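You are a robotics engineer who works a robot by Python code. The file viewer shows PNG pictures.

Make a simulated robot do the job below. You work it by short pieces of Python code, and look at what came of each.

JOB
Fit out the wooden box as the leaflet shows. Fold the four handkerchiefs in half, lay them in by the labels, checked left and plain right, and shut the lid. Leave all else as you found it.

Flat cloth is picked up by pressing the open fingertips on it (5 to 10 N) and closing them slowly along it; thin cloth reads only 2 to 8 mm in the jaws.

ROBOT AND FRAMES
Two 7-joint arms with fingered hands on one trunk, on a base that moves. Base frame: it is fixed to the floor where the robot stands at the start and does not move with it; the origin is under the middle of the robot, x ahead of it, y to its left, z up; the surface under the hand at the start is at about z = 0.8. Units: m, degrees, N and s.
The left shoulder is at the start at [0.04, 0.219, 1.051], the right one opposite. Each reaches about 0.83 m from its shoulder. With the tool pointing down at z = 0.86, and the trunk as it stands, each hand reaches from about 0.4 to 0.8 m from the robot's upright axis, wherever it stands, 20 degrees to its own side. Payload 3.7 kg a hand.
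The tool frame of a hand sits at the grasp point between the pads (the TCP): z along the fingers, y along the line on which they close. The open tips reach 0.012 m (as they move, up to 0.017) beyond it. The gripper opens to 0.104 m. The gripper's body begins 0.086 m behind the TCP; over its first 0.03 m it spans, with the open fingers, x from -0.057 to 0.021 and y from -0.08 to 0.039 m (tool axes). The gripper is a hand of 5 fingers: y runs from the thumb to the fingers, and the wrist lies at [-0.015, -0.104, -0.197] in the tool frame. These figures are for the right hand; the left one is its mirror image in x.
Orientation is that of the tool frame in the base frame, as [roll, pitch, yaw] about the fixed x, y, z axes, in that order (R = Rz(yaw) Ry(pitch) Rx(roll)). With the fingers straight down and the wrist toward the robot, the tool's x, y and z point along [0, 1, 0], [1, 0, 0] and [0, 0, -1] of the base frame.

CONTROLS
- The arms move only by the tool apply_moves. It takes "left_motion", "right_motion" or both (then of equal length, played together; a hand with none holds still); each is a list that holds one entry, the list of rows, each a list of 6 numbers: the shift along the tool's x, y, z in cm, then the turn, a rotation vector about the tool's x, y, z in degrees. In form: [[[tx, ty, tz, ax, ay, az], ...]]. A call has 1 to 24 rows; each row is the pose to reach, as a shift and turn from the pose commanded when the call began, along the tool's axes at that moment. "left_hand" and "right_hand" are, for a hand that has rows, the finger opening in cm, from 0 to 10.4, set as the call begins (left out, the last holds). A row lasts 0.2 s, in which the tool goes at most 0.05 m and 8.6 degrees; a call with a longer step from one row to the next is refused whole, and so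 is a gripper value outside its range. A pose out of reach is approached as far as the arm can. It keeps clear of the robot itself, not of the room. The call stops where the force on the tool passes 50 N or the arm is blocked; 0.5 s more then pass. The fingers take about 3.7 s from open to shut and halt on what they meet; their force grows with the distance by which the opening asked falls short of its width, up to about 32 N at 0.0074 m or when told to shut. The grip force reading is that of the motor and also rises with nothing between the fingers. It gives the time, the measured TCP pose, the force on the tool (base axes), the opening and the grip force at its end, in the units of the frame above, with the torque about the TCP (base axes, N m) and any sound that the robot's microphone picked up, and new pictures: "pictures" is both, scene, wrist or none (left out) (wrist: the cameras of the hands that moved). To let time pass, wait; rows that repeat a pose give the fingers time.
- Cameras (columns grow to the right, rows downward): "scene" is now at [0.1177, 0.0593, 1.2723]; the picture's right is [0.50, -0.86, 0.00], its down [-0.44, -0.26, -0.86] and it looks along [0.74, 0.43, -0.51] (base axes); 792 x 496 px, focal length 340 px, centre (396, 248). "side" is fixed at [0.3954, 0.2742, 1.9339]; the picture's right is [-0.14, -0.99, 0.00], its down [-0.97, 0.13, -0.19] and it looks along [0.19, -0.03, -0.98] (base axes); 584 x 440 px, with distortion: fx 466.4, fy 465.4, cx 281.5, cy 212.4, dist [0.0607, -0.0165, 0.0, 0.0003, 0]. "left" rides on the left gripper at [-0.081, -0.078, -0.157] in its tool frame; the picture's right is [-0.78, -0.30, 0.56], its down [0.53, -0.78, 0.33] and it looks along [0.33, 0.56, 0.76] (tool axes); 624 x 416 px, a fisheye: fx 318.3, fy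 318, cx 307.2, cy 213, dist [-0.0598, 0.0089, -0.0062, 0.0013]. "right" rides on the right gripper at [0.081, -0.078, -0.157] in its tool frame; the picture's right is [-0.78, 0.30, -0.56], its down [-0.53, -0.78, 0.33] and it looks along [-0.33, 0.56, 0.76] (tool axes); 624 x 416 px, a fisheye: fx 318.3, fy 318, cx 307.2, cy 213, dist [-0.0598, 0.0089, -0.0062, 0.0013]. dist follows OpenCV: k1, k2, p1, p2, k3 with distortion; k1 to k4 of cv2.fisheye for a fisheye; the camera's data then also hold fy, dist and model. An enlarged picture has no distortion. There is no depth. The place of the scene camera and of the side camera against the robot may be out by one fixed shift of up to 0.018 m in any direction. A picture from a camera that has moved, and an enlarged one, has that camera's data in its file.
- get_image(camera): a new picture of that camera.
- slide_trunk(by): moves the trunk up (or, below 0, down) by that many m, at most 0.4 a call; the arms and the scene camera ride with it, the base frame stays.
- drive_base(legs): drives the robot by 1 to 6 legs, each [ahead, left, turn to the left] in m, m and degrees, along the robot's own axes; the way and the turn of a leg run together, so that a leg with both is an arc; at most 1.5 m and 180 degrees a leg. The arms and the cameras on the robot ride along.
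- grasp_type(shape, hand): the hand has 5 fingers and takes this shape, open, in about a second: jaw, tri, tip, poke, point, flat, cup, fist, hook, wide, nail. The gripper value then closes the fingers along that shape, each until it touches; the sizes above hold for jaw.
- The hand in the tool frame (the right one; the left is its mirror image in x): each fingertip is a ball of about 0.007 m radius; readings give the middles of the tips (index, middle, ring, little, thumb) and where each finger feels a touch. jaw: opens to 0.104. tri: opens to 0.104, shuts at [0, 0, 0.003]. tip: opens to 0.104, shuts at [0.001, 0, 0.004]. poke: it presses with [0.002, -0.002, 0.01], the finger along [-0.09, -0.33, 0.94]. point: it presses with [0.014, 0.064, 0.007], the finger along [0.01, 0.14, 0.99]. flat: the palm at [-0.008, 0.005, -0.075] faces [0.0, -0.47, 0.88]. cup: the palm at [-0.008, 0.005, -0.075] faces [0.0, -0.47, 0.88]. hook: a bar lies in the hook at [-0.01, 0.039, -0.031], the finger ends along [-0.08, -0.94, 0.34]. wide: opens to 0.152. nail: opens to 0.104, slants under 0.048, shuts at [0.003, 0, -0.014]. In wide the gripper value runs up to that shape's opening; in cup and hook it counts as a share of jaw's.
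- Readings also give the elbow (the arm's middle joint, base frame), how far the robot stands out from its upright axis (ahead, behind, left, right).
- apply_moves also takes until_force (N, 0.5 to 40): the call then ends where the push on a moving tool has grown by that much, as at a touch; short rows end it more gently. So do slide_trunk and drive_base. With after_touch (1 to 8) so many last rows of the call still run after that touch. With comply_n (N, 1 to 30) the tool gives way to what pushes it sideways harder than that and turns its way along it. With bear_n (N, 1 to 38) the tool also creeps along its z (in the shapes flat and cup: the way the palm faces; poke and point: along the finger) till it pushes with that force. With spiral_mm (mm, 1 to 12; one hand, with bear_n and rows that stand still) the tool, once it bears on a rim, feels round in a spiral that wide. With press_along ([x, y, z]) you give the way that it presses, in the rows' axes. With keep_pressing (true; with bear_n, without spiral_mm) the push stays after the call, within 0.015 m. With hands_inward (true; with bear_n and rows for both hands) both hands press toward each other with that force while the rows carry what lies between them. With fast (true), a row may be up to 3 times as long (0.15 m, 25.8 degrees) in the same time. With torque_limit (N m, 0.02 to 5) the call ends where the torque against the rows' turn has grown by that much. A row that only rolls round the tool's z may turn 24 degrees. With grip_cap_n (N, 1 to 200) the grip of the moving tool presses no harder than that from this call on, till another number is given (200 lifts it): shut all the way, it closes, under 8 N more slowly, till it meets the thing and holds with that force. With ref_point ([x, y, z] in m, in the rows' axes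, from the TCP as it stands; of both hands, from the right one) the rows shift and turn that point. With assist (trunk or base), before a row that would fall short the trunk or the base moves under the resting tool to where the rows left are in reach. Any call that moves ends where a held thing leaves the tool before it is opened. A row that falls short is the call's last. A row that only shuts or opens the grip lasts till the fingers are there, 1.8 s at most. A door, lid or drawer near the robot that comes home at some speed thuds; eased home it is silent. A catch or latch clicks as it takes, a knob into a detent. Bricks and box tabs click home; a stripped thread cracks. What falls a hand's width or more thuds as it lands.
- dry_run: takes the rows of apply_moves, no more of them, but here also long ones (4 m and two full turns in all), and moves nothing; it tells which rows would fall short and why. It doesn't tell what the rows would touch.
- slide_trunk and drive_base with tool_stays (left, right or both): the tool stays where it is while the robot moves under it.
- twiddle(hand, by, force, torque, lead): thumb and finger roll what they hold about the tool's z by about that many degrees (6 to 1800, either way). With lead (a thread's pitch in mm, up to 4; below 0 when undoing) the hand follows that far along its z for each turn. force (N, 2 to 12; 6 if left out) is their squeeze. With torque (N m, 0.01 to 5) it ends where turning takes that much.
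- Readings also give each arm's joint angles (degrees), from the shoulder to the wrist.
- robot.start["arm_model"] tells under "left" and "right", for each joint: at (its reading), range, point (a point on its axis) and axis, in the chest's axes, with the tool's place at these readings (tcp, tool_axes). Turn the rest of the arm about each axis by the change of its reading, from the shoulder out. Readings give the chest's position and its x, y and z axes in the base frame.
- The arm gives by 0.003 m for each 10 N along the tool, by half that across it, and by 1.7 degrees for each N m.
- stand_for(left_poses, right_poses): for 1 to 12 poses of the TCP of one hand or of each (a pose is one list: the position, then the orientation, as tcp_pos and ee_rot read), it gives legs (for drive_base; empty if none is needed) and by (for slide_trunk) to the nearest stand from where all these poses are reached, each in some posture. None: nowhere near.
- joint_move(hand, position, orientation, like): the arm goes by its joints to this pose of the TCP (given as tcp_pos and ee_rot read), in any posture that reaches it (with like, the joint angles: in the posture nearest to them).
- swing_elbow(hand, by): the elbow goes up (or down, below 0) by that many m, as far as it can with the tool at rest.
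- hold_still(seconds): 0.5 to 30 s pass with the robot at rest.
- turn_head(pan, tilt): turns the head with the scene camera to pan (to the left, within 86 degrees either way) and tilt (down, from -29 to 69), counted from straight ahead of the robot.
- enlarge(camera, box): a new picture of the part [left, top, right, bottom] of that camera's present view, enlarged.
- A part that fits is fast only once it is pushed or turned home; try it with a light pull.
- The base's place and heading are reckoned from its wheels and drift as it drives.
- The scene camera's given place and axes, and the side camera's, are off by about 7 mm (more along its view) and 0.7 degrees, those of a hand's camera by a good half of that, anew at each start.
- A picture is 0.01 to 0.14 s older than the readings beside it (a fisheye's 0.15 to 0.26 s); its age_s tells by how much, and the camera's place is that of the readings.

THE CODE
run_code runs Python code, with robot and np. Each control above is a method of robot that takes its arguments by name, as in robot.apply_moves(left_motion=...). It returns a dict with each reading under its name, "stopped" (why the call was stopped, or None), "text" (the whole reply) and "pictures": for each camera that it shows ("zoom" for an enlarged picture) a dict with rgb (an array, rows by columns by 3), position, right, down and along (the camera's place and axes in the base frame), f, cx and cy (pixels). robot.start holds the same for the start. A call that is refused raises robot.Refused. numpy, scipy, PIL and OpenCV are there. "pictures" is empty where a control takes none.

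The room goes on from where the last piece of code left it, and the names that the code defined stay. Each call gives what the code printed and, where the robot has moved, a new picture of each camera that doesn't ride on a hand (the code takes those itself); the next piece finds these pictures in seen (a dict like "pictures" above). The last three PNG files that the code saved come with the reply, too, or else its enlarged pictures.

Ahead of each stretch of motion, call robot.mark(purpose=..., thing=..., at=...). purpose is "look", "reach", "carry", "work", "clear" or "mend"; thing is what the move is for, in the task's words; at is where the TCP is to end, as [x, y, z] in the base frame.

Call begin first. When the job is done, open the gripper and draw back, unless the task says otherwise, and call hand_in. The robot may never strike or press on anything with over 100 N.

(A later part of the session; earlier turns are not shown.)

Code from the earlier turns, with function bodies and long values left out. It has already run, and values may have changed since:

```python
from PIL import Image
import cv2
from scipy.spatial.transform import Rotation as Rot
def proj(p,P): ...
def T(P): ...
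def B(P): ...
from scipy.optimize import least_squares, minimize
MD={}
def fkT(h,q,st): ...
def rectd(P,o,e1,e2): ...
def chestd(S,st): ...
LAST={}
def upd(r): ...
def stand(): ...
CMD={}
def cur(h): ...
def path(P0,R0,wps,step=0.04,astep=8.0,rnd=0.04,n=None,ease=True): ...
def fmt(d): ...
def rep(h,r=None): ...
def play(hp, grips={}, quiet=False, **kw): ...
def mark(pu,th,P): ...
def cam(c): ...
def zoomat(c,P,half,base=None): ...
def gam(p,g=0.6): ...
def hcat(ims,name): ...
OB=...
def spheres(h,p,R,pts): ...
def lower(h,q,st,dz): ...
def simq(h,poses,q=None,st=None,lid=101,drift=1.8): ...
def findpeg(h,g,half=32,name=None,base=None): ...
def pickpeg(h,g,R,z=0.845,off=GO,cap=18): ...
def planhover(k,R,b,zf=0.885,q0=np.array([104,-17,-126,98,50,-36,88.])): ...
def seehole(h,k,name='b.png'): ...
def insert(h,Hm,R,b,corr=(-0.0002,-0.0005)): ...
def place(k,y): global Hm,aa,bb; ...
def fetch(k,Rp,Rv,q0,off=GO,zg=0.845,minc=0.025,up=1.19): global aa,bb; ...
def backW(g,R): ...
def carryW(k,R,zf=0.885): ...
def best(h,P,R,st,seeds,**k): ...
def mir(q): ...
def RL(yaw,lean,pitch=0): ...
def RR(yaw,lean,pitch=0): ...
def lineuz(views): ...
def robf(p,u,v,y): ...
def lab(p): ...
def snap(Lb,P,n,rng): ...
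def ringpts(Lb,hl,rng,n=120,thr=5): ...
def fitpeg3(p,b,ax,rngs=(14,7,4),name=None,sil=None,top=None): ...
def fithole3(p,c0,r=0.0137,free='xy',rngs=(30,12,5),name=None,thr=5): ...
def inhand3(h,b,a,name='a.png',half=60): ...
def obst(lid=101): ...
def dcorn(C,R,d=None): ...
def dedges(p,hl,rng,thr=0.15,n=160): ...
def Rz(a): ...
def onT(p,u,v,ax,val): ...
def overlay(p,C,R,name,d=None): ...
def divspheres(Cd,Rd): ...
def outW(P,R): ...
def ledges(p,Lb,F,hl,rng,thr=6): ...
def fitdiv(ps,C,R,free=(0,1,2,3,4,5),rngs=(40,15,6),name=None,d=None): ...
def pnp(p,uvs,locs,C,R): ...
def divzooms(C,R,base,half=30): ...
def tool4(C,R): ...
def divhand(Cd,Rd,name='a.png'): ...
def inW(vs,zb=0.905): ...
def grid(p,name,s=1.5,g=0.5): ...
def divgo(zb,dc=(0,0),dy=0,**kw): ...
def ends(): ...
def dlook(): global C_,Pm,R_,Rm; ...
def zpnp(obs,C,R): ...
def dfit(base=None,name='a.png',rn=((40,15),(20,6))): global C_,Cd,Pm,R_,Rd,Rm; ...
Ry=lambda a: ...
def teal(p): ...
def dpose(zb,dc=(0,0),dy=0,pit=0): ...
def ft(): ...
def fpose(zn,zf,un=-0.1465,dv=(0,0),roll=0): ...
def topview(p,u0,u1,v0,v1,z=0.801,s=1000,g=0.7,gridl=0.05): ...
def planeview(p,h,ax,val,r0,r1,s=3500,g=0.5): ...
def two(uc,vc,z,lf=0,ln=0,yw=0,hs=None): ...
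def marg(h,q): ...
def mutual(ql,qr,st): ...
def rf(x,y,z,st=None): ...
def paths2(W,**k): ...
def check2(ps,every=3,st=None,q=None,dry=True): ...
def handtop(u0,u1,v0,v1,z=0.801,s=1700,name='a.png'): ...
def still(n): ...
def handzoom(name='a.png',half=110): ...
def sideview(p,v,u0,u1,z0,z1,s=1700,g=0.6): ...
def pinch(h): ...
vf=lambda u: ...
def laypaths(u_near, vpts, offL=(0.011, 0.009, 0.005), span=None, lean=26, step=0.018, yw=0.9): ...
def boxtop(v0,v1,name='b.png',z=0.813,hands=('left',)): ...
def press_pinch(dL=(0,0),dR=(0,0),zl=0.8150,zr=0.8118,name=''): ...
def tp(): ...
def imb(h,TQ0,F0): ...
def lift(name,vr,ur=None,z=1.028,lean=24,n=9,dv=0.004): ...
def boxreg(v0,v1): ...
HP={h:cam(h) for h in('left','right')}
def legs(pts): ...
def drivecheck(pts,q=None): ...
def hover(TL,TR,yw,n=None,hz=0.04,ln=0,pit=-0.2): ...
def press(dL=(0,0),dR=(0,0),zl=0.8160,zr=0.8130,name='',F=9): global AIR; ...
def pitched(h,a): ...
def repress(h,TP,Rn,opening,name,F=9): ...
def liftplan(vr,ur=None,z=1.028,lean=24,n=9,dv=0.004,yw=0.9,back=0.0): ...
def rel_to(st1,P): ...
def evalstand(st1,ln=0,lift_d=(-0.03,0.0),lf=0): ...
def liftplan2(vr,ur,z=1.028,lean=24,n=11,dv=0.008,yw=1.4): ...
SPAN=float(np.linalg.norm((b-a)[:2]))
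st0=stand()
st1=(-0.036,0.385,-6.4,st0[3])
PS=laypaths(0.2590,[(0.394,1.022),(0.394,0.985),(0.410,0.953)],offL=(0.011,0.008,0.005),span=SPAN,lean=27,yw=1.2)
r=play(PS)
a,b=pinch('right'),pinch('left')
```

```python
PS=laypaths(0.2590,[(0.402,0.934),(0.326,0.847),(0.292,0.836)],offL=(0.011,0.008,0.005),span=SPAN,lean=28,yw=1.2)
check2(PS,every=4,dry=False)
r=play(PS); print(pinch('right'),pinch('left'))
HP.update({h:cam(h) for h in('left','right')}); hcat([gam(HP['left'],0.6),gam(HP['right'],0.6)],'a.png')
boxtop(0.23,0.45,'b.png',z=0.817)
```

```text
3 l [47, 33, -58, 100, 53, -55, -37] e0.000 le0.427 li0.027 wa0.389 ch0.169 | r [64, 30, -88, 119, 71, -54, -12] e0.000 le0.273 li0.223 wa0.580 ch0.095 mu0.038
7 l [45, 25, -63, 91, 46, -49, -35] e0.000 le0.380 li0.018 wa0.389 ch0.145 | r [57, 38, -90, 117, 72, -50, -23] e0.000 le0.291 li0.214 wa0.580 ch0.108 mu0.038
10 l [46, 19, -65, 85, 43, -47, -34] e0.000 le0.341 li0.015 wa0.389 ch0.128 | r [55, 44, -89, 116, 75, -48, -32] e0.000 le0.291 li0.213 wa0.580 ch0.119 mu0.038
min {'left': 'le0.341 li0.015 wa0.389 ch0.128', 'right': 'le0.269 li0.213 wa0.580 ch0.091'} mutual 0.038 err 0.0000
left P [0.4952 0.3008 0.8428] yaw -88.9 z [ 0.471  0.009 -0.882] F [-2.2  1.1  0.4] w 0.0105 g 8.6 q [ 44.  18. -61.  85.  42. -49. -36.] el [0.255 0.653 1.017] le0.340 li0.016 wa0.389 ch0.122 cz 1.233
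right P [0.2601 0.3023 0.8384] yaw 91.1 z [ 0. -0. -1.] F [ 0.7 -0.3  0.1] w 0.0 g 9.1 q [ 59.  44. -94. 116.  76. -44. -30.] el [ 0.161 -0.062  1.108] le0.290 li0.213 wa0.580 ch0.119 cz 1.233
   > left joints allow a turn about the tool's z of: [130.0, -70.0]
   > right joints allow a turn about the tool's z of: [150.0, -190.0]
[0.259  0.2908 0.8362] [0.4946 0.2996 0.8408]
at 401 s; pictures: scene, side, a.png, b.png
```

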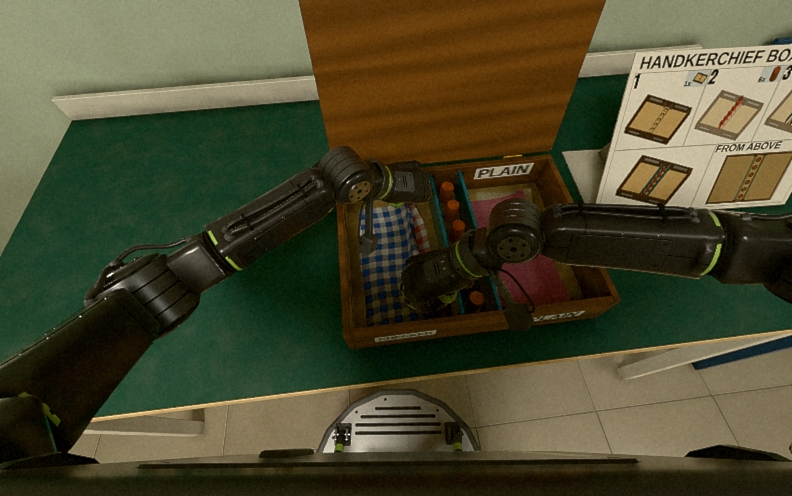

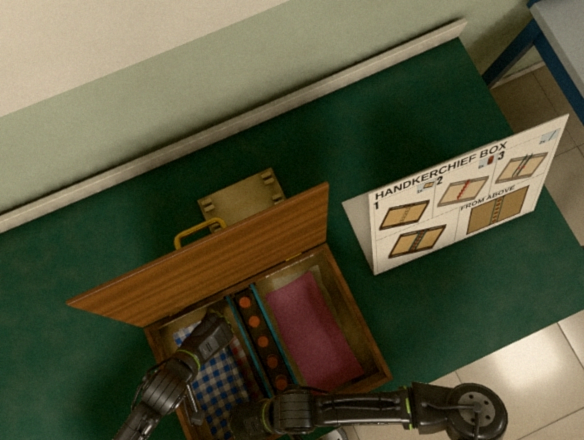

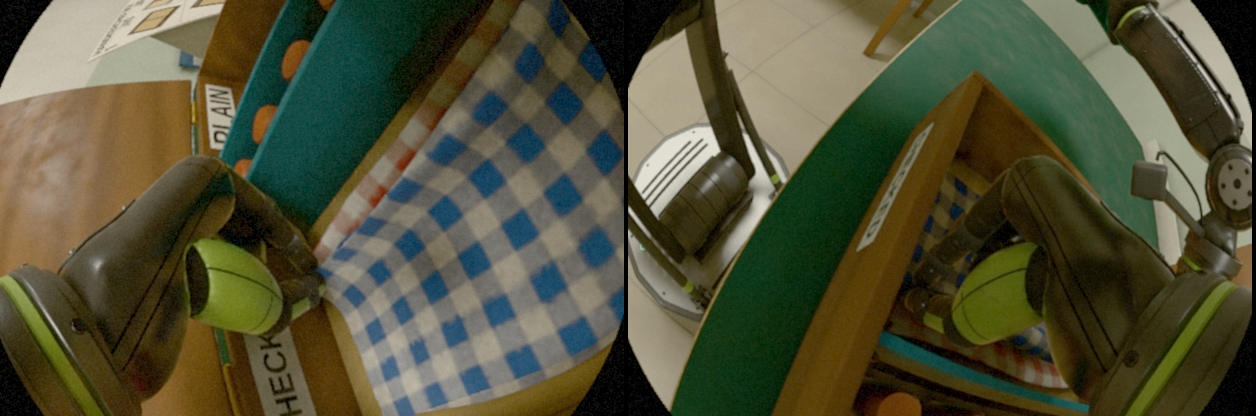

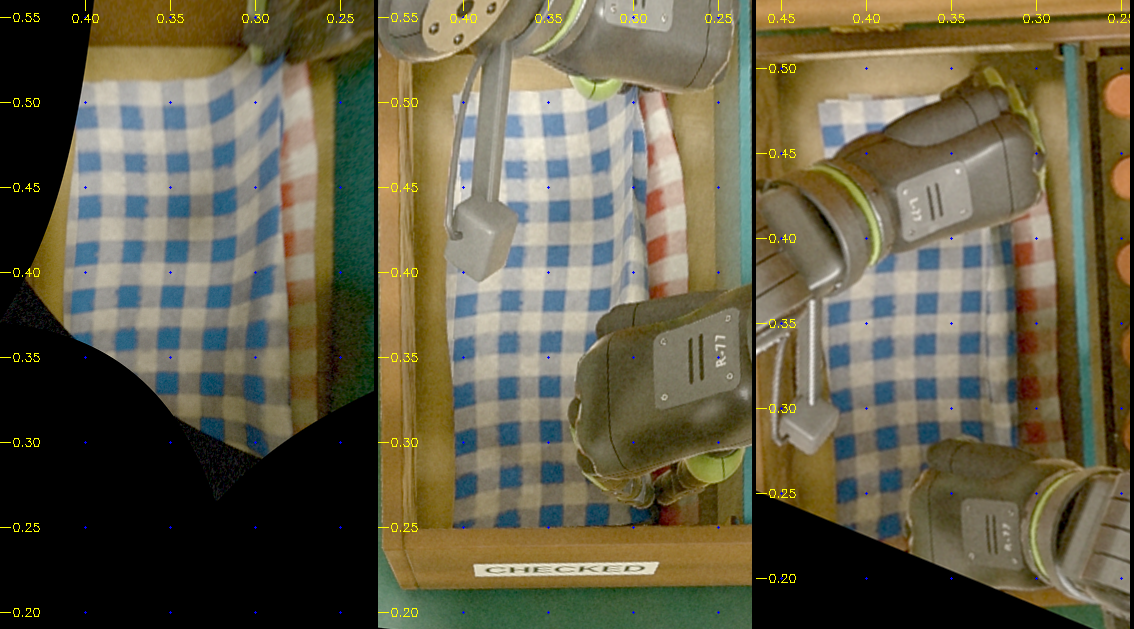

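```python
ds=[[0,0,-.001],[0,.001,-.002],[0,.002,-.001],[0,.003,.008],[0,.003,.025],[0,.004,.05],[0,.008,.075],[0,.018,.098],[0,.03,.112]]
PS={h:[(cur(h)[0]+d,cur(h)[1]) for d in ds] for h in('left','right')}
mark('clear','blue-checked handkerchief',PS['left'][-1][0])
r=play(PS,{'left':2.0,'right':2.0})
HP.update({h:cam(h) for h in('left','right')}); hcat([gam(HP['left'],0.6),gam(HP['right'],0.6)],'a.png')
boxtop(0.23,0.45,'b.png',z=0.817,hands=('left','right'))
```

```text
left P [0.4949 0.3307 0.9551] yaw -88.8 z [ 0.471  0.009 -0.882] F [-1.9  1.1  0.6] w 0.0178 g 0.2 q [ 51.  24. -56.  99.  49. -64. -32.] el [0.279 0.684 1.056] le0.377 li0.037 wa0.390 ch0.152 cz 1.233
right P [0.2596 0.3335 0.9502] yaw 91.1 z [ 0.    -0.002 -1.   ] F [ 0.3 -0.1  0. ] w 0.0224 g 0.1 q [ 71.  40. -88. 126.  82. -55. -16.] el [ 0.194 -0.052  1.153] le0.305 li0.233 wa0.581 ch0.101 cz 1.233
   > left joints allow a turn about the tool's z of: [170.0, -70.0]
   > right joints allow a turn about the tool's z of: [90.0, -190.0]
at 403 s; pictures: scene, side, a.png, b.png
```

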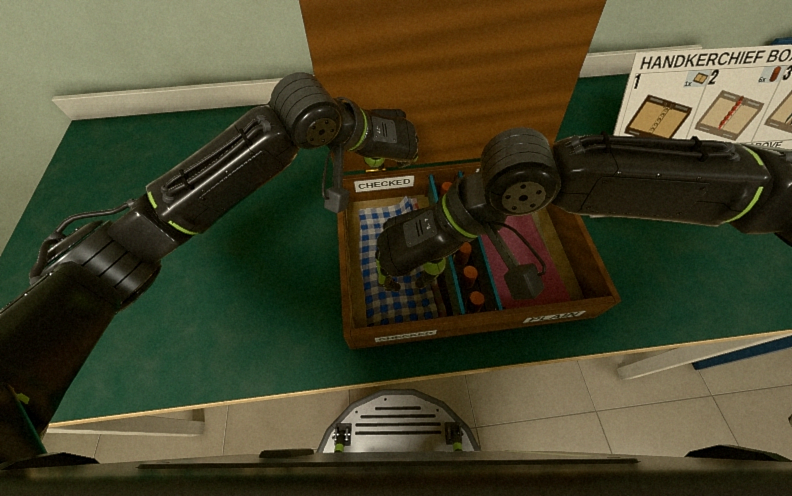

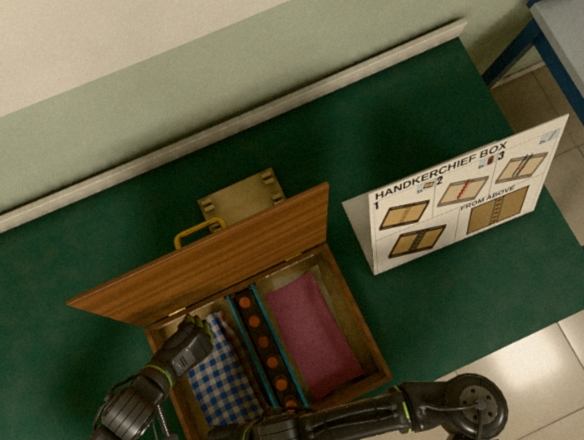

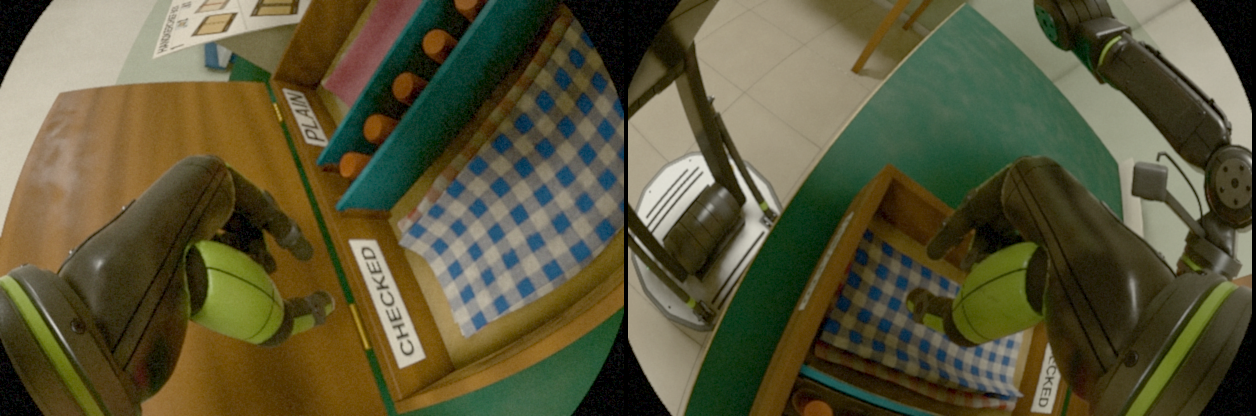

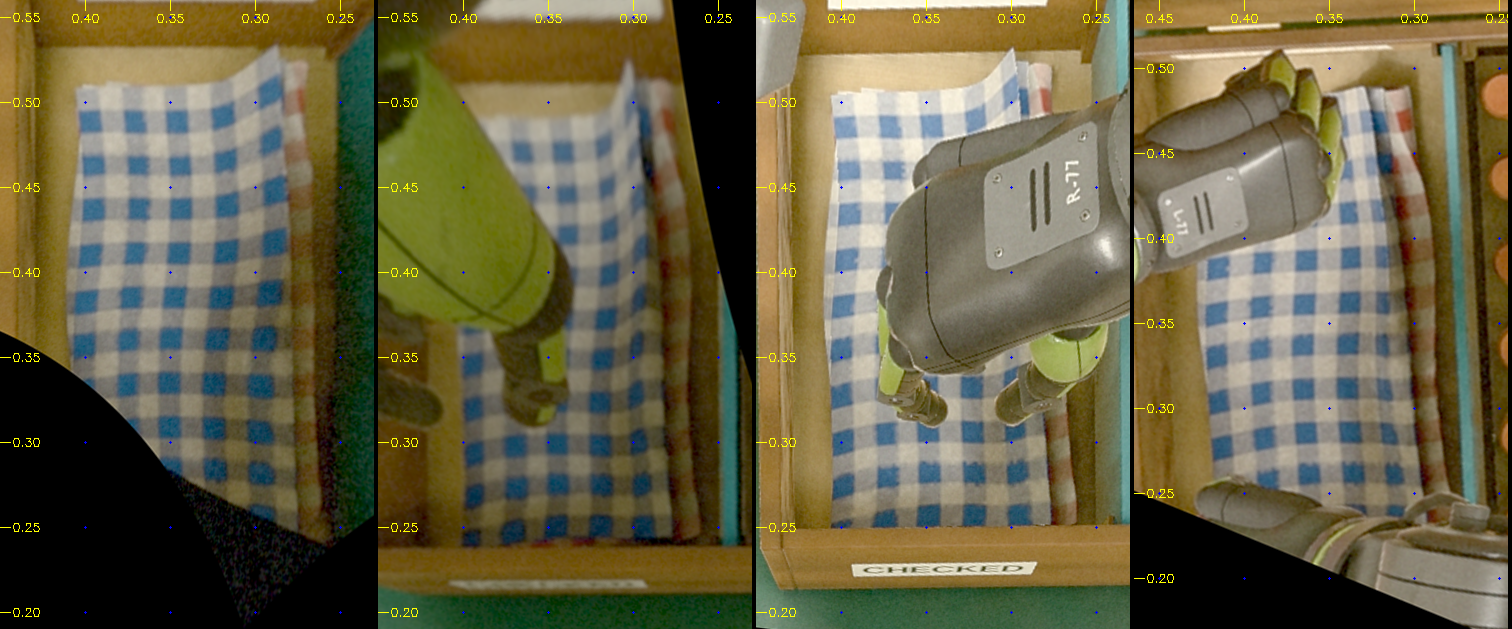

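```python
print(OB, robot.start['arm_model']['right']['slides'])
z=robot.enlarge(camera='side',box=[160,195,250,270])['pictures']['zoom']; Image.fromarray(gam(z,0.7)).save('a.png'); ZH=z; print(z['rgb'].shape)
z2=robot.enlarge(camera='side',box=[50,160,410,440])['pictures']['zoom']; Image.fromarray(gam(z2,0.7)).save('b.png'); ZB=z2; print(z2['rgb'].shape)
```

```text
{'leaf': (array([ 0.413, -0.085,  0.8  ]), array([-0.0181, -0.4255,  0.    ]), array([ 0.1551, -0.0048,  0.267 ])), 'hinge': array([0.533, 0.005, 0.888]), 'hdir': array([-0.006,  0.445,  0.   ])} [False, False, False, False, False, False, False]
(443, 584, 3)
(443, 584, 3)
at 403 s; pictures: a.png, b.png
```

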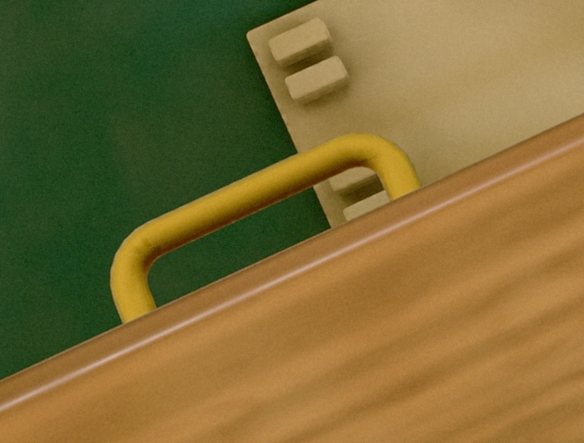

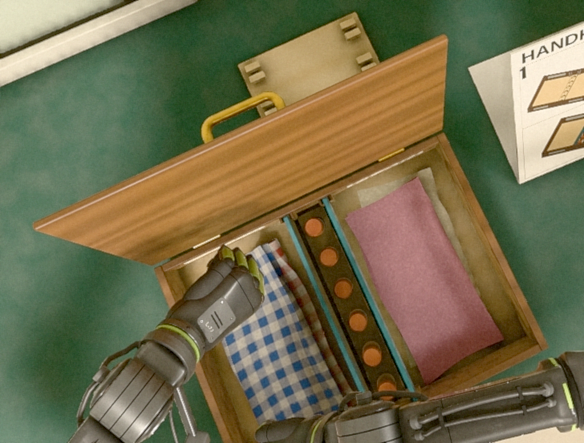

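```python
def rayT(p,x,y):
    d=np.array(p['along'])+(x-p['cx'])/p['f']*np.array(p['right'])+(y-p['cy'])/p['f']*np.array(p['down']); return T(p['position']),T(d/np.linalg.norm(d))
def atz(p,x,y,z):
    o,d=rayT(p,x,y); return o+d*(z-o[2])/d[2]
for nm,xy,z in[('lid top-left',(33,227),1.21),('lid top-right',(447,36),1.21),('lid bottom-left',(157,265),0.893),('lid bottom-right',(443,131),0.893),('box front-right',(548,348),0.885),('box rear-left',(155,268),0.885)]:
    print(nm,atz(ZB,*xy,z).round(4))
for nm,xy in[('leg L at edge',(139,315)),('leg R at edge',(404,193)),('bar L',(160,235)),('bar R',(335,155)),('edge',(272,256))]:
    print(nm,[atz(ZH,*xy,z).round(4).tolist() for z in(1.16,1.18,1.21)])
print(T(ZH['position']))
print(np.array(LAST['left_fingertips']),np.array(LAST['right_fingertips']))
print({k:v for k,v in LAST.items() if 'trunk' in k or 'stands out' in k})
```

```text
lid top-left [0.5739 0.4665 1.21  ]
lid top-right [0.5967 0.0261 1.21  ]
lid bottom-left [0.5148 0.4569 0.893 ]
lid bottom-right [0.5358 0.0244 0.893 ]
box front-right [0.2136 0.0087 0.885 ]
box rear-left [0.5126 0.463  0.885 ]
leg L at edge [[0.5969, 0.291, 1.16], [0.5931, 0.2878, 1.18], [0.5875, 0.2829, 1.21]]
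leg R at edge [[0.6011, 0.2092, 1.16], [0.5972, 0.2081, 1.18], [0.5914, 0.2065, 1.21]]
bar L [[0.6161, 0.2777, 1.16], [0.6119, 0.2748, 1.18], [0.6055, 0.2705, 1.21]]
bar R [[0.6188, 0.2235, 1.16], [0.6145, 0.2221, 1.18], [0.608, 0.2198, 1.21]]
edge [[0.5984, 0.2503, 1.16], [0.5946, 0.2482, 1.18], [0.5889, 0.2449, 1.21]]
[0.4517 0.1666 1.9339]
[[ 0.      0.0165  0.0043]
 [ 0.0091 -0.0039 -0.0481]
 [ 0.0255 -0.0074 -0.0554]
 [ 0.0359 -0.0083 -0.0617]
 [ 0.0002 -0.0184  0.003 ]] [[-0.0003  0.0171  0.0037]
 [-0.0092 -0.0041 -0.0477]
 [-0.0254 -0.0074 -0.0562]
 [-0.0364 -0.008  -0.0626]
 [-0.0001 -0.0179  0.0038]]
{'trunk travel left (down, up)': [-0.471, 0.001], 'stands out': [0.57, 0.29, 0.4, 0.47]}
at 403 s; pictures: none, as the robot has not moved
```

```python
OB['hinge']=np.array([0.535,-0.003,0.889]); OB['hdir']=np.array([-0.011,0.442,0.])
HD=OB['hdir']/np.linalg.norm(OB['hdir']); UD=np.array([HD[1],-HD[0],0]); ZD=np.array([0,0,1.])
def lidax(a): a=np.radians(a); return -np.cos(a)*UD+np.sin(a)*ZD, np.sin(a)*UD+np.cos(a)*ZD
def lidpt(a,rho,n,w): r_,n_=lidax(a); return OB['hinge']+rho*r_+n*n_+w*HD
ARM=list(range(15))+[15,16,18]
def clear3(h,q,st,a,idx=ARM):
    p,R,pts=fkT(h,q,st); S,r=spheres(h,p,R,pts); S=S[idx]; r=r[idx]
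    d={k:round((rectd(S,*o)-r).min(),3) for k,o in obst(a).items()}
    d['chest']=round((chestd(S[4:],st)-r[4:]).min(),3); d['table']=round((S[:,2]-r-0.8)[S[:,0]+r>0.145].min(),3) if (S[:,0]+r>0.145).any() else 1; return d
def ik3(h,P,R,st,q0,a,marg=0.06,wq=2e-4):
    m=MD[h]; lo,hi=m['rng'][:,0],m['rng'][:,1]; q0=np.clip(q0,lo+2.1,hi-2.1)
    def f(q):
        p,Rq,pts=fkT(h,q,st); S,r=spheres(h,p,Rq,pts); S=S[:15]; r=r[:15]
        e=[(p-P)*20,Rot.from_matrix(Rq@R.T).as_rotvec()*6]
        for o in obst(a).values(): e.append(np.minimum(rectd(S,*o)-r-marg,0)*0.7)
        e.append(np.minimum(chestd(S[4:],st)-r[4:]-0.05,0)*0.7); e.append(np.minimum(np.minimum(q-lo,hi-q)-14,0)*0.002); e.append((q-q0)*wq)
        return np.concatenate(e)
    s=least_squares(f,q0,bounds=(lo+2,hi-2),x_scale=50,max_nfev=60); p,Rq,pts=fkT(h,s.x,st)
    return s.x,np.linalg.norm(p-P)+0.1*np.linalg.norm(Rot.from_matrix(Rq@R.T).as_rotvec())
def lidchest(st):
    P=np.array([lidpt(a,0.328,0.01,w) for a in range(0,102,6) for w in np.linspace(0,0.44,12)]); return chestd(P,st).min()
def hookpose(h,a,l0=-20,l1=55,yw=0):
    ln=l1+(l0-l1)*a/101.; R=RL(-88.6+yw,ln) if h=='left' else RR(91.4+yw,ln)
    return lidpt(a,0.27,0.025,0.26 if h=='left' else 0.18),R
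def evalhook(h,st,**k):
    q=np.array(LAST[h+'_joint angles']); out=[]
    for a in(101,80,60,40,20,0):
        P,R=hookpose(h,a,**k); q,e=ik3(h,P,R,st,q,a); out.append((q,e,clear3(h,q,st,a)))
    print(h,st[:3],k,'lid-chest %.3f'%lidchest(st),'err',[round(o[1],3) for o in out],fmt({kk:min(o[2][kk] for o in out) for kk in out[0][2]}))
    print('     ',out[0][0].round(0).astype(int).tolist(),out[3][0].round(0).astype(int).tolist(),out[-1][0].round(0).astype(int).tolist())
cz=stand()[3]
for st in[(-0.033,0.386,-6.8),(0.04,0.56,-60),(0.04,0.5,-45),(0.03,0.4,-45),(0.10,0.6,-45),(0.08,0.6,-60),(0.0,0.4,-60)]:
    evalhook('left',st+(cz,))
for st in[(0.05,0.3,0),(0.04,0.2,25),(0.04,0.05,45),(0.04,-0.1,60)]:
    evalhook('right',st+(cz,))
```

```text
left (-0.033, 0.386, -6.8) {} lid-chest 0.153 err [np.float64(0.07), np.float64(0.0), np.float64(0.0), np.float64(0.0), np.float64(0.0), np.float64(0.0)] le0.384 li-0.016 wa0.254 ch-0.006 ta0.146
      [97, -9, -62, 8, 106, -90, -53] [88, 17, -81, 121, 57, -71, 17] [77, -7, -128, 124, -1, -95, 49]
left (0.04, 0.56, -60) {} lid-chest 0.111 err [np.float64(0.0), np.float64(0.0), np.float64(0.0), np.float64(0.0), np.float64(0.0), np.float64(0.0)] le0.384 li0.030 wa0.173 ch0.064 ta0.146
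      [95, 61, -79, 71, 116, -75, -13] [99, 35, -92, 133, 55, -93, 60] [93, -15, -133, 112, 47, -106, 91]
left (0.04, 0.5, -45) {} lid-chest 0.087 err [np.float64(0.0), np.float64(0.0), np.float64(0.0), np.float64(0.0), np.float64(0.0), np.float64(0.0)] le0.384 li0.030 wa0.173 ch0.004 ta0.146
      [98, 46, -86, 64, 122, -75, -20] [105, 26, -96, 134, 56, -85, 60] [87, -19, -130, 116, 36, -112, 83]
left (0.03, 0.4, -45) {} lid-chest 0.039 err [np.float64(0.0), np.float64(0.0), np.float64(0.0), np.float64(0.046), np.float64(0.039), np.float64(0.023)] le0.372 li0.030 wa0.173 ch-0.037 ta0.151
      [105, 62, -95, 75, 129, -75, -24] [83, 35, -70, 142, 59, -104, 45] [92, -21, -139, 134, 42, -113, 104]
left (0.1, 0.6, -45) {} lid-chest 0.115 err [np.float64(0.0), np.float64(0.0), np.float64(0.0), np.float64(0.0), np.float64(0.0), np.float64(0.0)] le0.384 li0.030 wa0.173 ch0.037 ta0.146
      [91, 30, -70, 60, 106, -75, -8] [99, 6, -91, 113, 54, -89, 56] [44, -16, -97, 91, -17, -111, 26]
left (0.08, 0.6, -60) {} lid-chest 0.125 err [np.float64(0.0), np.float64(0.0), np.float64(0.0), np.float64(0.0), np.float64(0.0), np.float64(0.0)] le0.384 li0.030 wa0.173 ch0.079 ta0.146
      [86, 55, -65, 74, 105, -76, -3] [93, 24, -86, 124, 52, -100, 58] [88, -17, -127, 101, 43, -108, 80]
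left (0.0, 0.4, -60) {} lid-chest 0.064 err [np.float64(0.0), np.float64(0.0), np.float64(0.0), np.float64(0.082), np.float64(0.077), np.float64(0.015)] le0.358 li0.028 wa0.173 ch-0.041 ta0.155
      [128, 83, -116, 79, 127, -80, -26] [76, 55, -55, 142, 67, -106, 38] [94, -21, -145, 139, 57, -113, 125]
right (0.05, 0.3, 0) {} lid-chest 0.083 err [np.float64(0.0), np.float64(0.0), np.float64(0.0), np.float64(0.042), np.float64(0.114), np.float64(0.036)] le0.230 li-0.004 wa0.167 ch0.070 ta0.111
      [101, 9, -100, 19, 142, -106, -66] [142, 62, -136, 142, 105, -33, -32] [46, 65, -137, 142, 108, 58, -147]
right (0.04, 0.2, 25) {} lid-chest 0.054 err [np.float64(0.0), np.float64(0.0), np.float64(0.0), np.float64(0.096), np.float64(0.145), np.float64(0.1)] le0.195 li-0.020 wa0.166 ch-0.050 ta0.142
      [108, 49, -103, 66, 140, -84, -44] [154, 53, -142, 142, 97, -37, 3] [87, -21, -145, 142, 28, -113, 94]
right (0.04, 0.05, 45) {} lid-chest 0.040 err [np.float64(0.0), np.float64(0.0), np.float64(0.0), np.float64(0.067), np.float64(0.061), np.float64(0.038)] le0.160 li0.030 wa0.166 ch-0.050 ta0.155
      [110, 63, -101, 78, 132, -75, -27] [157, 17, -139, 142, 74, -36, 69] [93, -21, -141, 138, 41, -113, 106]
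right (0.04, -0.1, 60) {} lid-chest 0.082 err [np.float64(0.0), np.float64(0.0), np.float64(0.0), np.float64(0.0), np.float64(0.0), np.float64(0.0)] le0.139 li0.030 wa0.166 ch0.028 ta0.146
      [102, 64, -90, 73, 122, -74, -17] [106, 39, -98, 140, 57, -90, 63] [94, -16, -136, 121, 47, -109, 97]
at 403 s; pictures: none, as the robot has not moved
```

```python
def edgepose(a,beta=20,g0=0,g1=25,rho=0.285,depth=0.024,nn=0.005,rel=0,a1=18):
    r_,n_=lidax(a); gam_=g1+(g0-g1)*(a-a1)/(101.-a1)
    r2,n2=lidax(a+rel*(101-a)/(101.-a1))
    y=n2; z=-HD*np.cos(np.radians(beta))-r2*np.sin(np.radians(beta)); x=np.cross(y,z)
    R=np.stack([x,y,z],1)@Rot.from_euler('x',gam_,degrees=True).as_matrix()
    return lidpt(a,rho,nn,0.442-depth),R
def simlid(h,poses,As,st,q=None,idx=ARM):
    o=simq(h,poses,q,st); return [(x[0],x[1],clear3(h,x[0],st,a,idx)) for x,a in zip(o,As)]
def show(o,every=4):
    for i,x in enumerate(o):
        if i%every==every-1 or i==len(o)-1: print('   ',i,x[0].round(0).astype(int).tolist(),'e%.3f'%x[1],fmt(x[2]))
    print('    min',fmt({k:min(x[2][k] for x in o) for k in o[0][2]}),'err %.3f'%max(x[1] for x in o))
st0=stand(); CMD.clear()
P,R=edgepose(101); print(P,R.round(2)); P,R=edgepose(18); print(P,R.round(2))
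for st1 in[(-0.11,0.47,-7,cz),st0]:
  for kw in[dict(beta=0),dict(beta=25),dict(beta=25,rel=20)]:
    P0,R0=cur('left'); P1=rel_to(st1,P0); R1=Rz(st1[2]-st0[2])@R0
    Pg,Rg=edgepose(101,**kw)
    ps=path(P1,R1,[(Pg-Rg[:,2]*0.07+[-0.03,0,0],Rg),(Pg,Rg)]); As=[101]*len(ps); n0=len(ps)
    for a in np.linspace(101,18,13)[1:]: ps.append(edgepose(a,**kw)); As.append(a)
    print(st1[:3],kw,n0); show(simlid('left',ps,As,st1),6)
```

```text
[0.5839 0.4163 1.1678] [[-0.19  0.98 -0.04]
 [ 0.34  0.02 -0.94]
 [-0.92 -0.19 -0.34]]
[0.2552 0.4082 0.9818] [[ 0.88  0.43  0.19]
 [ 0.36 -0.39 -0.85]
 [-0.29  0.82 -0.5 ]]
(-0.11, 0.47, -7) {'beta': 0} 22
    5 [53, 26, -42, 86, 75, -60, -19] e0.000 le0.560 li0.084 wa0.411 ch0.163 ta0.210
    11 [51, 27, -32, 77, 90, -55, 5] e0.000 le0.613 li0.094 wa0.364 ch0.165 ta0.208
    17 [49, 29, -28, 79, 89, -42, 48] e0.000 le0.643 li0.117 wa0.348 ch0.167 ta0.203
    23 [47, 23, -32, 85, 84, -30, 51] e0.000 le0.580 li0.043 wa0.374 ch0.149 ta0.185
    29 [17, 21, -21, 107, 111, -38, -22] e0.000 le0.600 li0.043 wa0.526 ch0.113 ta0.126
    33 [3, 18, -19, 104, 115, -54, -67] e0.000 le0.599 li0.045 wa0.591 ch0.105 ta0.097
    min le0.515 li0.043 wa0.316 ch0.105 ta0.097 err 0.000
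(-0.11, 0.47, -7) {'beta': 25} 19
    5 [56, 25, -43, 88, 66, -65, -8] e0.000 le0.557 li0.083 wa0.407 ch0.164 ta0.223
    11 [61, 25, -34, 78, 73, -65, 28] e0.000 le0.614 li0.090 wa0.354 ch0.173 ta0.249
    17 [67, 19, -34, 66, 68, -60, 62] e0.000 le0.597 li0.057 wa0.314 ch0.166 ta0.272
    23 [44, 33, -36, 113, 51, -42, 64] e0.000 le0.600 li0.040 wa0.474 ch0.170 ta0.188
    29 [11, 41, -45, 126, 17, -8, 42] e0.000 le0.615 li0.041 wa0.621 ch0.101 ta0.158
    30 [7, 40, -46, 123, 12, -1, 36] e0.000 le0.612 li0.042 wa0.636 ch0.090 ta0.141
    min le0.514 li0.040 wa0.308 ch0.090 ta0.141 err 0.000
(-0.11, 0.47, -7) {'beta': 25, 'rel': 20} 19
    5 [56, 25, -43, 88, 66, -65, -8] e0.000 le0.557 li0.083 wa0.407 ch0.164 ta0.223
    11 [61, 25, -34, 78, 73, -65, 28] e0.000 le0.614 li0.090 wa0.354 ch0.173 ta0.249
    17 [67, 19, -34, 66, 68, -60, 62] e0.000 le0.597 li0.057 wa0.314 ch0.166 ta0.272
    23 [46, 32, -36, 111, 55, -48, 69] e0.000 le0.599 li0.040 wa0.471 ch0.171 ta0.195
    29 [16, 42, -45, 128, 27, -20, 52] e0.000 le0.613 li0.044 wa0.612 ch0.123 ta0.169
    30 [12, 42, -48, 126, 23, -14, 48] e0.000 le0.610 li0.045 wa0.626 ch0.107 ta0.158
    min le0.514 li0.039 wa0.308 ch0.107 ta0.154 err 0.000
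(np.float64(-0.03349252281698467), np.float64(0.38658693836620217), np.float64(-6.760700512520885)) {'beta': 0} 22
    5 [50, 32, -41, 94, 76, -60, -17] e0.000 le0.497 li0.015 wa0.357 ch0.173 ta0.206
    11 [44, 38, -29, 91, 95, -54, 8] e0.000 le0.579 li0.053 wa0.334 ch0.185 ta0.202
    17 [37, 46, -23, 97, 98, -40, 51] e0.000 le0.636 li0.109 wa0.343 ch0.202 ta0.204
    23 [35, 43, -29, 106, 90, -25, 57] e0.000 le0.580 li0.043 wa0.374 ch0.192 ta0.189
    29 [-3, 30, -6, 123, 119, -43, -24] e0.000 le0.600 li0.043 wa0.526 ch0.147 ta0.128
    33 [-16, 24, -5, 117, 121, -63, -69] e0.000 le0.599 li0.045 wa0.591 ch0.099 ta0.107
    min le0.424 li0.013 wa0.316 ch0.098 ta0.107 err 0.000
(np.float64(-0.03349252281698467), np.float64(0.38658693836620217), np.float64(-6.760700512520885)) {'beta': 25} 19
    5 [53, 31, -41, 97, 68, -66, -5] e0.000 le0.498 li0.020 wa0.357 ch0.175 ta0.218
    11 [54, 38, -30, 94, 79, -66, 33] e0.000 le0.590 li0.060 wa0.333 ch0.194 ta0.237
    17 [57, 37, -31, 92, 74, -62, 70] e0.000 le0.597 li0.057 wa0.314 ch0.194 ta0.247
    23 [29, 53, -26, 131, 59, -37, 68] e0.000 le0.600 li0.040 wa0.474 ch0.200 ta0.211
    29 [-18, 56, -27, 139, 17, 4, 40] e0.000 le0.615 li0.041 wa0.621 ch0.020 ta0.180
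    30 [-21, 54, -30, 134, 11, 11, 34] e0.000 le0.612 li0.042 wa0.636 ch0.020 ta0.146
    min le0.424 li0.019 wa0.308 ch0.020 ta0.146 err 0.000
(np.float64(-0.03349252281698467), np.float64(0.38658693836620217), np.float64(-6.760700512520885)) {'beta': 25, 'rel': 20} 19
    5 [53, 31, -41, 97, 68, -66, -5] e0.000 le0.498 li0.020 wa0.357 ch0.175 ta0.218
    11 [54, 38, -30, 94, 79, -66, 33] e0.000 le0.590 li0.060 wa0.333 ch0.194 ta0.237
    17 [57, 37, -31, 92, 74, -62, 70] e0.000 le0.597 li0.057 wa0.314 ch0.194 ta0.247
    23 [33, 53, -27, 130, 64, -42, 72] e0.000 le0.599 li0.040 wa0.471 ch0.206 ta0.218
    29 [-13, 60, -28, 141, 27, -7, 51] e0.000 le0.613 li0.044 wa0.612 ch0.043 ta0.202
    30 [-16, 59, -32, 138, 22, -1, 46] e0.000 le0.610 li0.045 wa0.626 ch0.026 ta0.172
    min le0.424 li0.019 wa0.308 ch0.026 ta0.172 err 0.010
at 403 s; pictures: none, as the robot has not moved
```

```python
def edgepose(a,beta=15,g0=0,g1=22,rho=0.285,depth=0.024,nn=0.005,r0=-12,r1=14,a1=18):
    f=(a-a1)/(101.-a1); r2,n2=lidax(a+r1+(r0-r1)*f)
    y=n2; z=-HD*np.cos(np.radians(beta))-r2*np.sin(np.radians(beta)); x=np.cross(y,z)
    R=np.stack([x,y,z],1)@Rot.from_euler('x',g1+(g0-g1)*f,degrees=True).as_matrix()
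    return lidpt(a,rho,nn,0.442-depth),R
st1=(-0.11,0.47,-7,cz)
drivecheck([st1[:3]])
def rel_pose(h,st1):
    P0,R0=cur(h); return rel_to(st1,P0),Rz(st1[2]-st0[2])@R0
for kw in[dict(),dict(beta=25),dict(beta=5)]:
    Pg,Rg=edgepose(101,**kw); P1,R1=rel_pose('left',st1)
    pl=path(P1,R1,[(Pg-Rg[:,2]*0.075,Rg)]); n0=len(pl); As=[101]*n0
    pl+=path(*pl[-1],[(Pg,Rg)],step=0.03); As+=[101]*(len(pl)-n0)
    for a in np.linspace(101,18,13)[1:]: pl.append(edgepose(a,**kw)); As.append(a)
    ol=simlid('left',pl,As,st1); print(kw,n0); show(ol,5)
    print('   hand-lid on way in',[clear3('left',x[0],st1,101,list(range(15,22)))['lid'] for x in ol[:n0]])
P1,R1=rel_pose('right',st1); Rr=RR(40,0)
pr=path(P1,R1,[((0.205,0.22,1.10),Rr)],n=n0); pr+=[pr[-1]]*(len(pl)-n0)
orr=simlid('right',pr,As,st1,idx=list(range(22))); show(orr,5)
print('mutual',min(mutual(a[0],b[0],st1) for a,b in zip(ol,orr)))
p2=path(*pr[-1],[(lidpt(18,0.288,0.09,0.221),Rr),(lidpt(18,0.288,0.033,0.221),Rr)])+[(lidpt(a,0.288,0.04,0.221),Rr) for a in(12,6,0)]
show(simlid('right',p2,[18]*(len(p2)-3)+[12,6,0],st1,q=orr[-1][0]),3)
```

```text
{'lleaf': 0.377, 'llid': 0.034, 'lwall': 0.39, 'lchest': 0.152, 'rleaf': 0.305, 'rlid': 0.231, 'rwall': 0.581, 'rchest': 0.101}
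{} 17
    4 [54, 26, -43, 88, 70, -60, -20] e0.000 le0.556 li0.083 wa0.412 ch0.164 ta0.213
    9 [56, 26, -33, 77, 82, -56, 1] e0.000 le0.607 li0.086 wa0.356 ch0.168 ta0.224
    14 [57, 26, -28, 73, 82, -49, 35] e0.000 le0.646 li0.110 wa0.322 ch0.171 ta0.233
    19 [59, 20, -33, 70, 73, -41, 53] e0.000 le0.590 li0.054 wa0.314 ch0.159 ta0.234
    24 [43, 31, -35, 104, 63, -32, 56] e0.000 le0.593 li0.043 wa0.439 ch0.163 ta0.181
    29 [25, 43, -46, 122, 55, -9, 38] e0.000 le0.612 li0.044 wa0.570 ch0.164 ta0.161
    32 [25, 48, -65, 117, 46, 11, 27] e0.000 le0.608 li0.045 wa0.616 ch0.112 ta0.135
    min le0.515 li0.043 wa0.314 ch0.112 ta0.135 err 0.000
   hand-lid on way in [np.float64(0.1), np.float64(0.087), np.float64(0.074), np.float64(0.062), np.float64(0.051), np.float64(0.043), np.float64(0.037), np.float64(0.034), np.float64(0.026), np.float64(0.021), np.float64(0.019), np.float64(0.02), np.float64(0.025), np.float64(0.031), np.float64(0.039), np.float64(0.045), np.float64(0.045)]
{'beta': 25} 17
    4 [55, 26, -44, 90, 66, -61, -17] e0.000 le0.552 li0.085 wa0.415 ch0.164 ta0.217
    9 [58, 26, -35, 80, 74, -59, 7] e0.000 le0.600 li0.082 wa0.360 ch0.170 ta0.235
    14 [62, 25, -30, 73, 72, -56, 40] e0.000 le0.643 li0.103 wa0.324 ch0.175 ta0.255
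    19 [63, 19, -34, 70, 65, -50, 55] e0.000 le0.590 li0.052 wa0.315 ch0.163 ta0.254
    24 [47, 30, -36, 107, 52, -43, 65] e0.000 le0.594 li0.040 wa0.446 ch0.167 ta0.196
    29 [20, 39, -40, 129, 29, -26, 58] e0.000 le0.615 li0.041 wa0.583 ch0.140 ta0.160
    32 [7, 40, -45, 124, 15, -7, 46] e0.000 le0.612 li0.043 wa0.632 ch0.095 ta0.146
    min le0.515 li0.040 wa0.314 ch0.095 ta0.146 err 0.000
   hand-lid on way in [np.float64(0.101), np.float64(0.088), np.float64(0.076), np.float64(0.064), np.float64(0.053), np.float64(0.044), np.float64(0.038), np.float64(0.035), np.float64(0.027), np.float64(0.02), np.float64(0.017), np.float64(0.017), np.float64(0.02), np.float64(0.026), np.float64(0.033), np.float64(0.04), np.float64(0.041)]
{'beta': 5} 18
    4 [53, 26, -43, 87, 74, -59, -25] e0.000 le0.556 li0.083 wa0.412 ch0.163 ta0.210
    9 [53, 26, -33, 74, 90, -55, -10] e0.000 le0.607 li0.086 wa0.356 ch0.164 ta0.214
    14 [53, 25, -27, 70, 95, -46, 19] e0.000 le0.642 li0.110 wa0.324 ch0.163 ta0.213
    19 [54, 22, -30, 70, 87, -35, 44] e0.000 le0.612 li0.078 wa0.315 ch0.158 ta0.215
    24 [43, 26, -33, 93, 82, -27, 42] e0.000 le0.585 li0.043 wa0.404 ch0.152 ta0.176
    29 [18, 30, -29, 113, 103, -24, -7] e0.000 le0.604 li0.044 wa0.536 ch0.142 ta0.134
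    33 [0, 21, -22, 108, 115, -42, -55] e0.000 le0.602 li0.045 wa0.600 ch0.116 ta0.099
    min le0.515 li0.043 wa0.314 ch0.116 ta0.099 err 0.000
   hand-lid on way in [np.float64(0.1), np.float64(0.087), np.float64(0.074), np.float64(0.062), np.float64(0.051), np.float64(0.043), np.float64(0.037), np.float64(0.035), np.float64(0.029), np.float64(0.023), np.float64(0.02), np.float64(0.02), np.float64(0.023), np.float64(0.029), np.float64(0.036), np.float64(0.043), np.float64(0.046), np.float64(0.047)]
    4 [72, 52, -80, 133, 82, -58, -6] e0.000 le0.425 li0.306 wa0.660 ch0.094 ta0.185
    9 [73, 64, -71, 137, 86, -61, 3] e0.000 le0.465 li0.310 wa0.654 ch0.096 ta0.229
    14 [74, 74, -61, 138, 91, -65, 9] e0.000 le0.436 li0.315 wa0.649 ch0.111 ta0.272
    19 [72, 78, -54, 137, 93, -69, 13] e0.000 le0.422 li0.318 wa0.647 ch0.122 ta0.294
    24 [68, 77, -50, 137, 93, -70, 13] e0.000 le0.422 li0.218 wa0.647 ch0.122 ta0.294
    29 [65, 77, -47, 137, 92, -71, 13] e0.000 le0.422 li0.053 wa0.647 ch0.122 ta0.294
    33 [63, 76, -45, 137, 92, -71, 13] e0.000 le0.422 li0.107 wa0.647 ch0.122 ta0.294
    min le0.389 li0.039 wa0.647 ch0.093 ta0.150 err 0.000
mutual 0.05087425779591918
    2 [58, 67, -49, 125, 83, -69, 6] e0.000 le0.371 li0.131 wa0.606 ch0.183 ta0.317
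    5 [48, 70, -52, 127, 75, -59, 5] e0.000 le0.354 li0.098 wa0.621 ch0.170 ta0.251
    7 [39, 71, -55, 127, 66, -50, 5] e0.000 le0.341 li0.103 wa0.635 ch0.158 ta0.192
    min le0.341 li0.087 wa0.606 ch0.139 ta0.192 err 0.000
at 403 s; pictures: none, as the robot has not moved
```

```python
mark('reach','lid',lidpt(101,0.285,0.005,0.418))
r=upd(robot.drive_base(legs=legs([(-0.128,0.478,-7)]))); CMD.clear(); print(r['stopped'],stand())
for h in('left','right'): rep(h)
HP.update({h:cam(h) for h in('left','right')}); sc=cam('scene')
def drawlid(p,a=101,g=0.6,s=2):
    im=cv2.resize(gam(p,g),None,fx=s,fy=s,interpolation=cv2.INTER_CUBIC)
    def seg(A,Bp,c):
        uv=proj(p,B(np.linspace(A,Bp,40)))*s+(s-1)/2
        for x,y in uv[::2]:
            if abs(x)<5000 and abs(y)<5000: cv2.circle(im,(int(round(x)),int(round(y))),1,c,-1)
    for n_,c in((0,(0,255,255)),):
        C=[lidpt(a,r_,n_,w) for r_,w in((0.006,0),(0.325,0),(0.325,0.442),(0.006,0.442))]
        for i in range(4): seg(C[i],C[(i+1)%4],c)
    C=[lidpt(0,r_,-0.004,w) for r_,w in((0.006,0),(0.322,0),(0.322,0.442),(0.006,0.442))]
    for i in range(4): seg(C[i],C[(i+1)%4],(255,0,255))
    return im
Image.fromarray(drawlid(HP['left'])).save('a.png'); Image.fromarray(drawlid(sc)).save('b.png'); Image.fromarray(drawlid(HP['right'])).save('c.png')
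```

```text
None (np.float64(-0.1253215229751431), np.float64(0.4802649225991742), np.float64(-7.044280992648856), np.float64(1.2330000000000003))
left P [0.4034 0.4215 0.9552] yaw -89.1 z [ 0.473  0.006 -0.881] F [-1.4  1.3  0.3] w 0.0178 g 0.0 q [ 51.  24. -56.  99.  49. -63. -32.] el [0.189 0.775 1.056] le0.478 li0.122 wa0.482 ch0.152 cz 1.233
right P [0.1677 0.425  0.9503] yaw 90.8 z [ 0.    -0.002 -1.   ] F [ 0.5 -0.2  0.1] w 0.0224 g 0.1 q [ 71.  40. -88. 126.  82. -55. -16.] el [0.101 0.039 1.153] le0.402 li0.319 wa0.673 ch0.101 cz 1.233
at 405 s; pictures: scene, side, a.png, b.png, c.png
```

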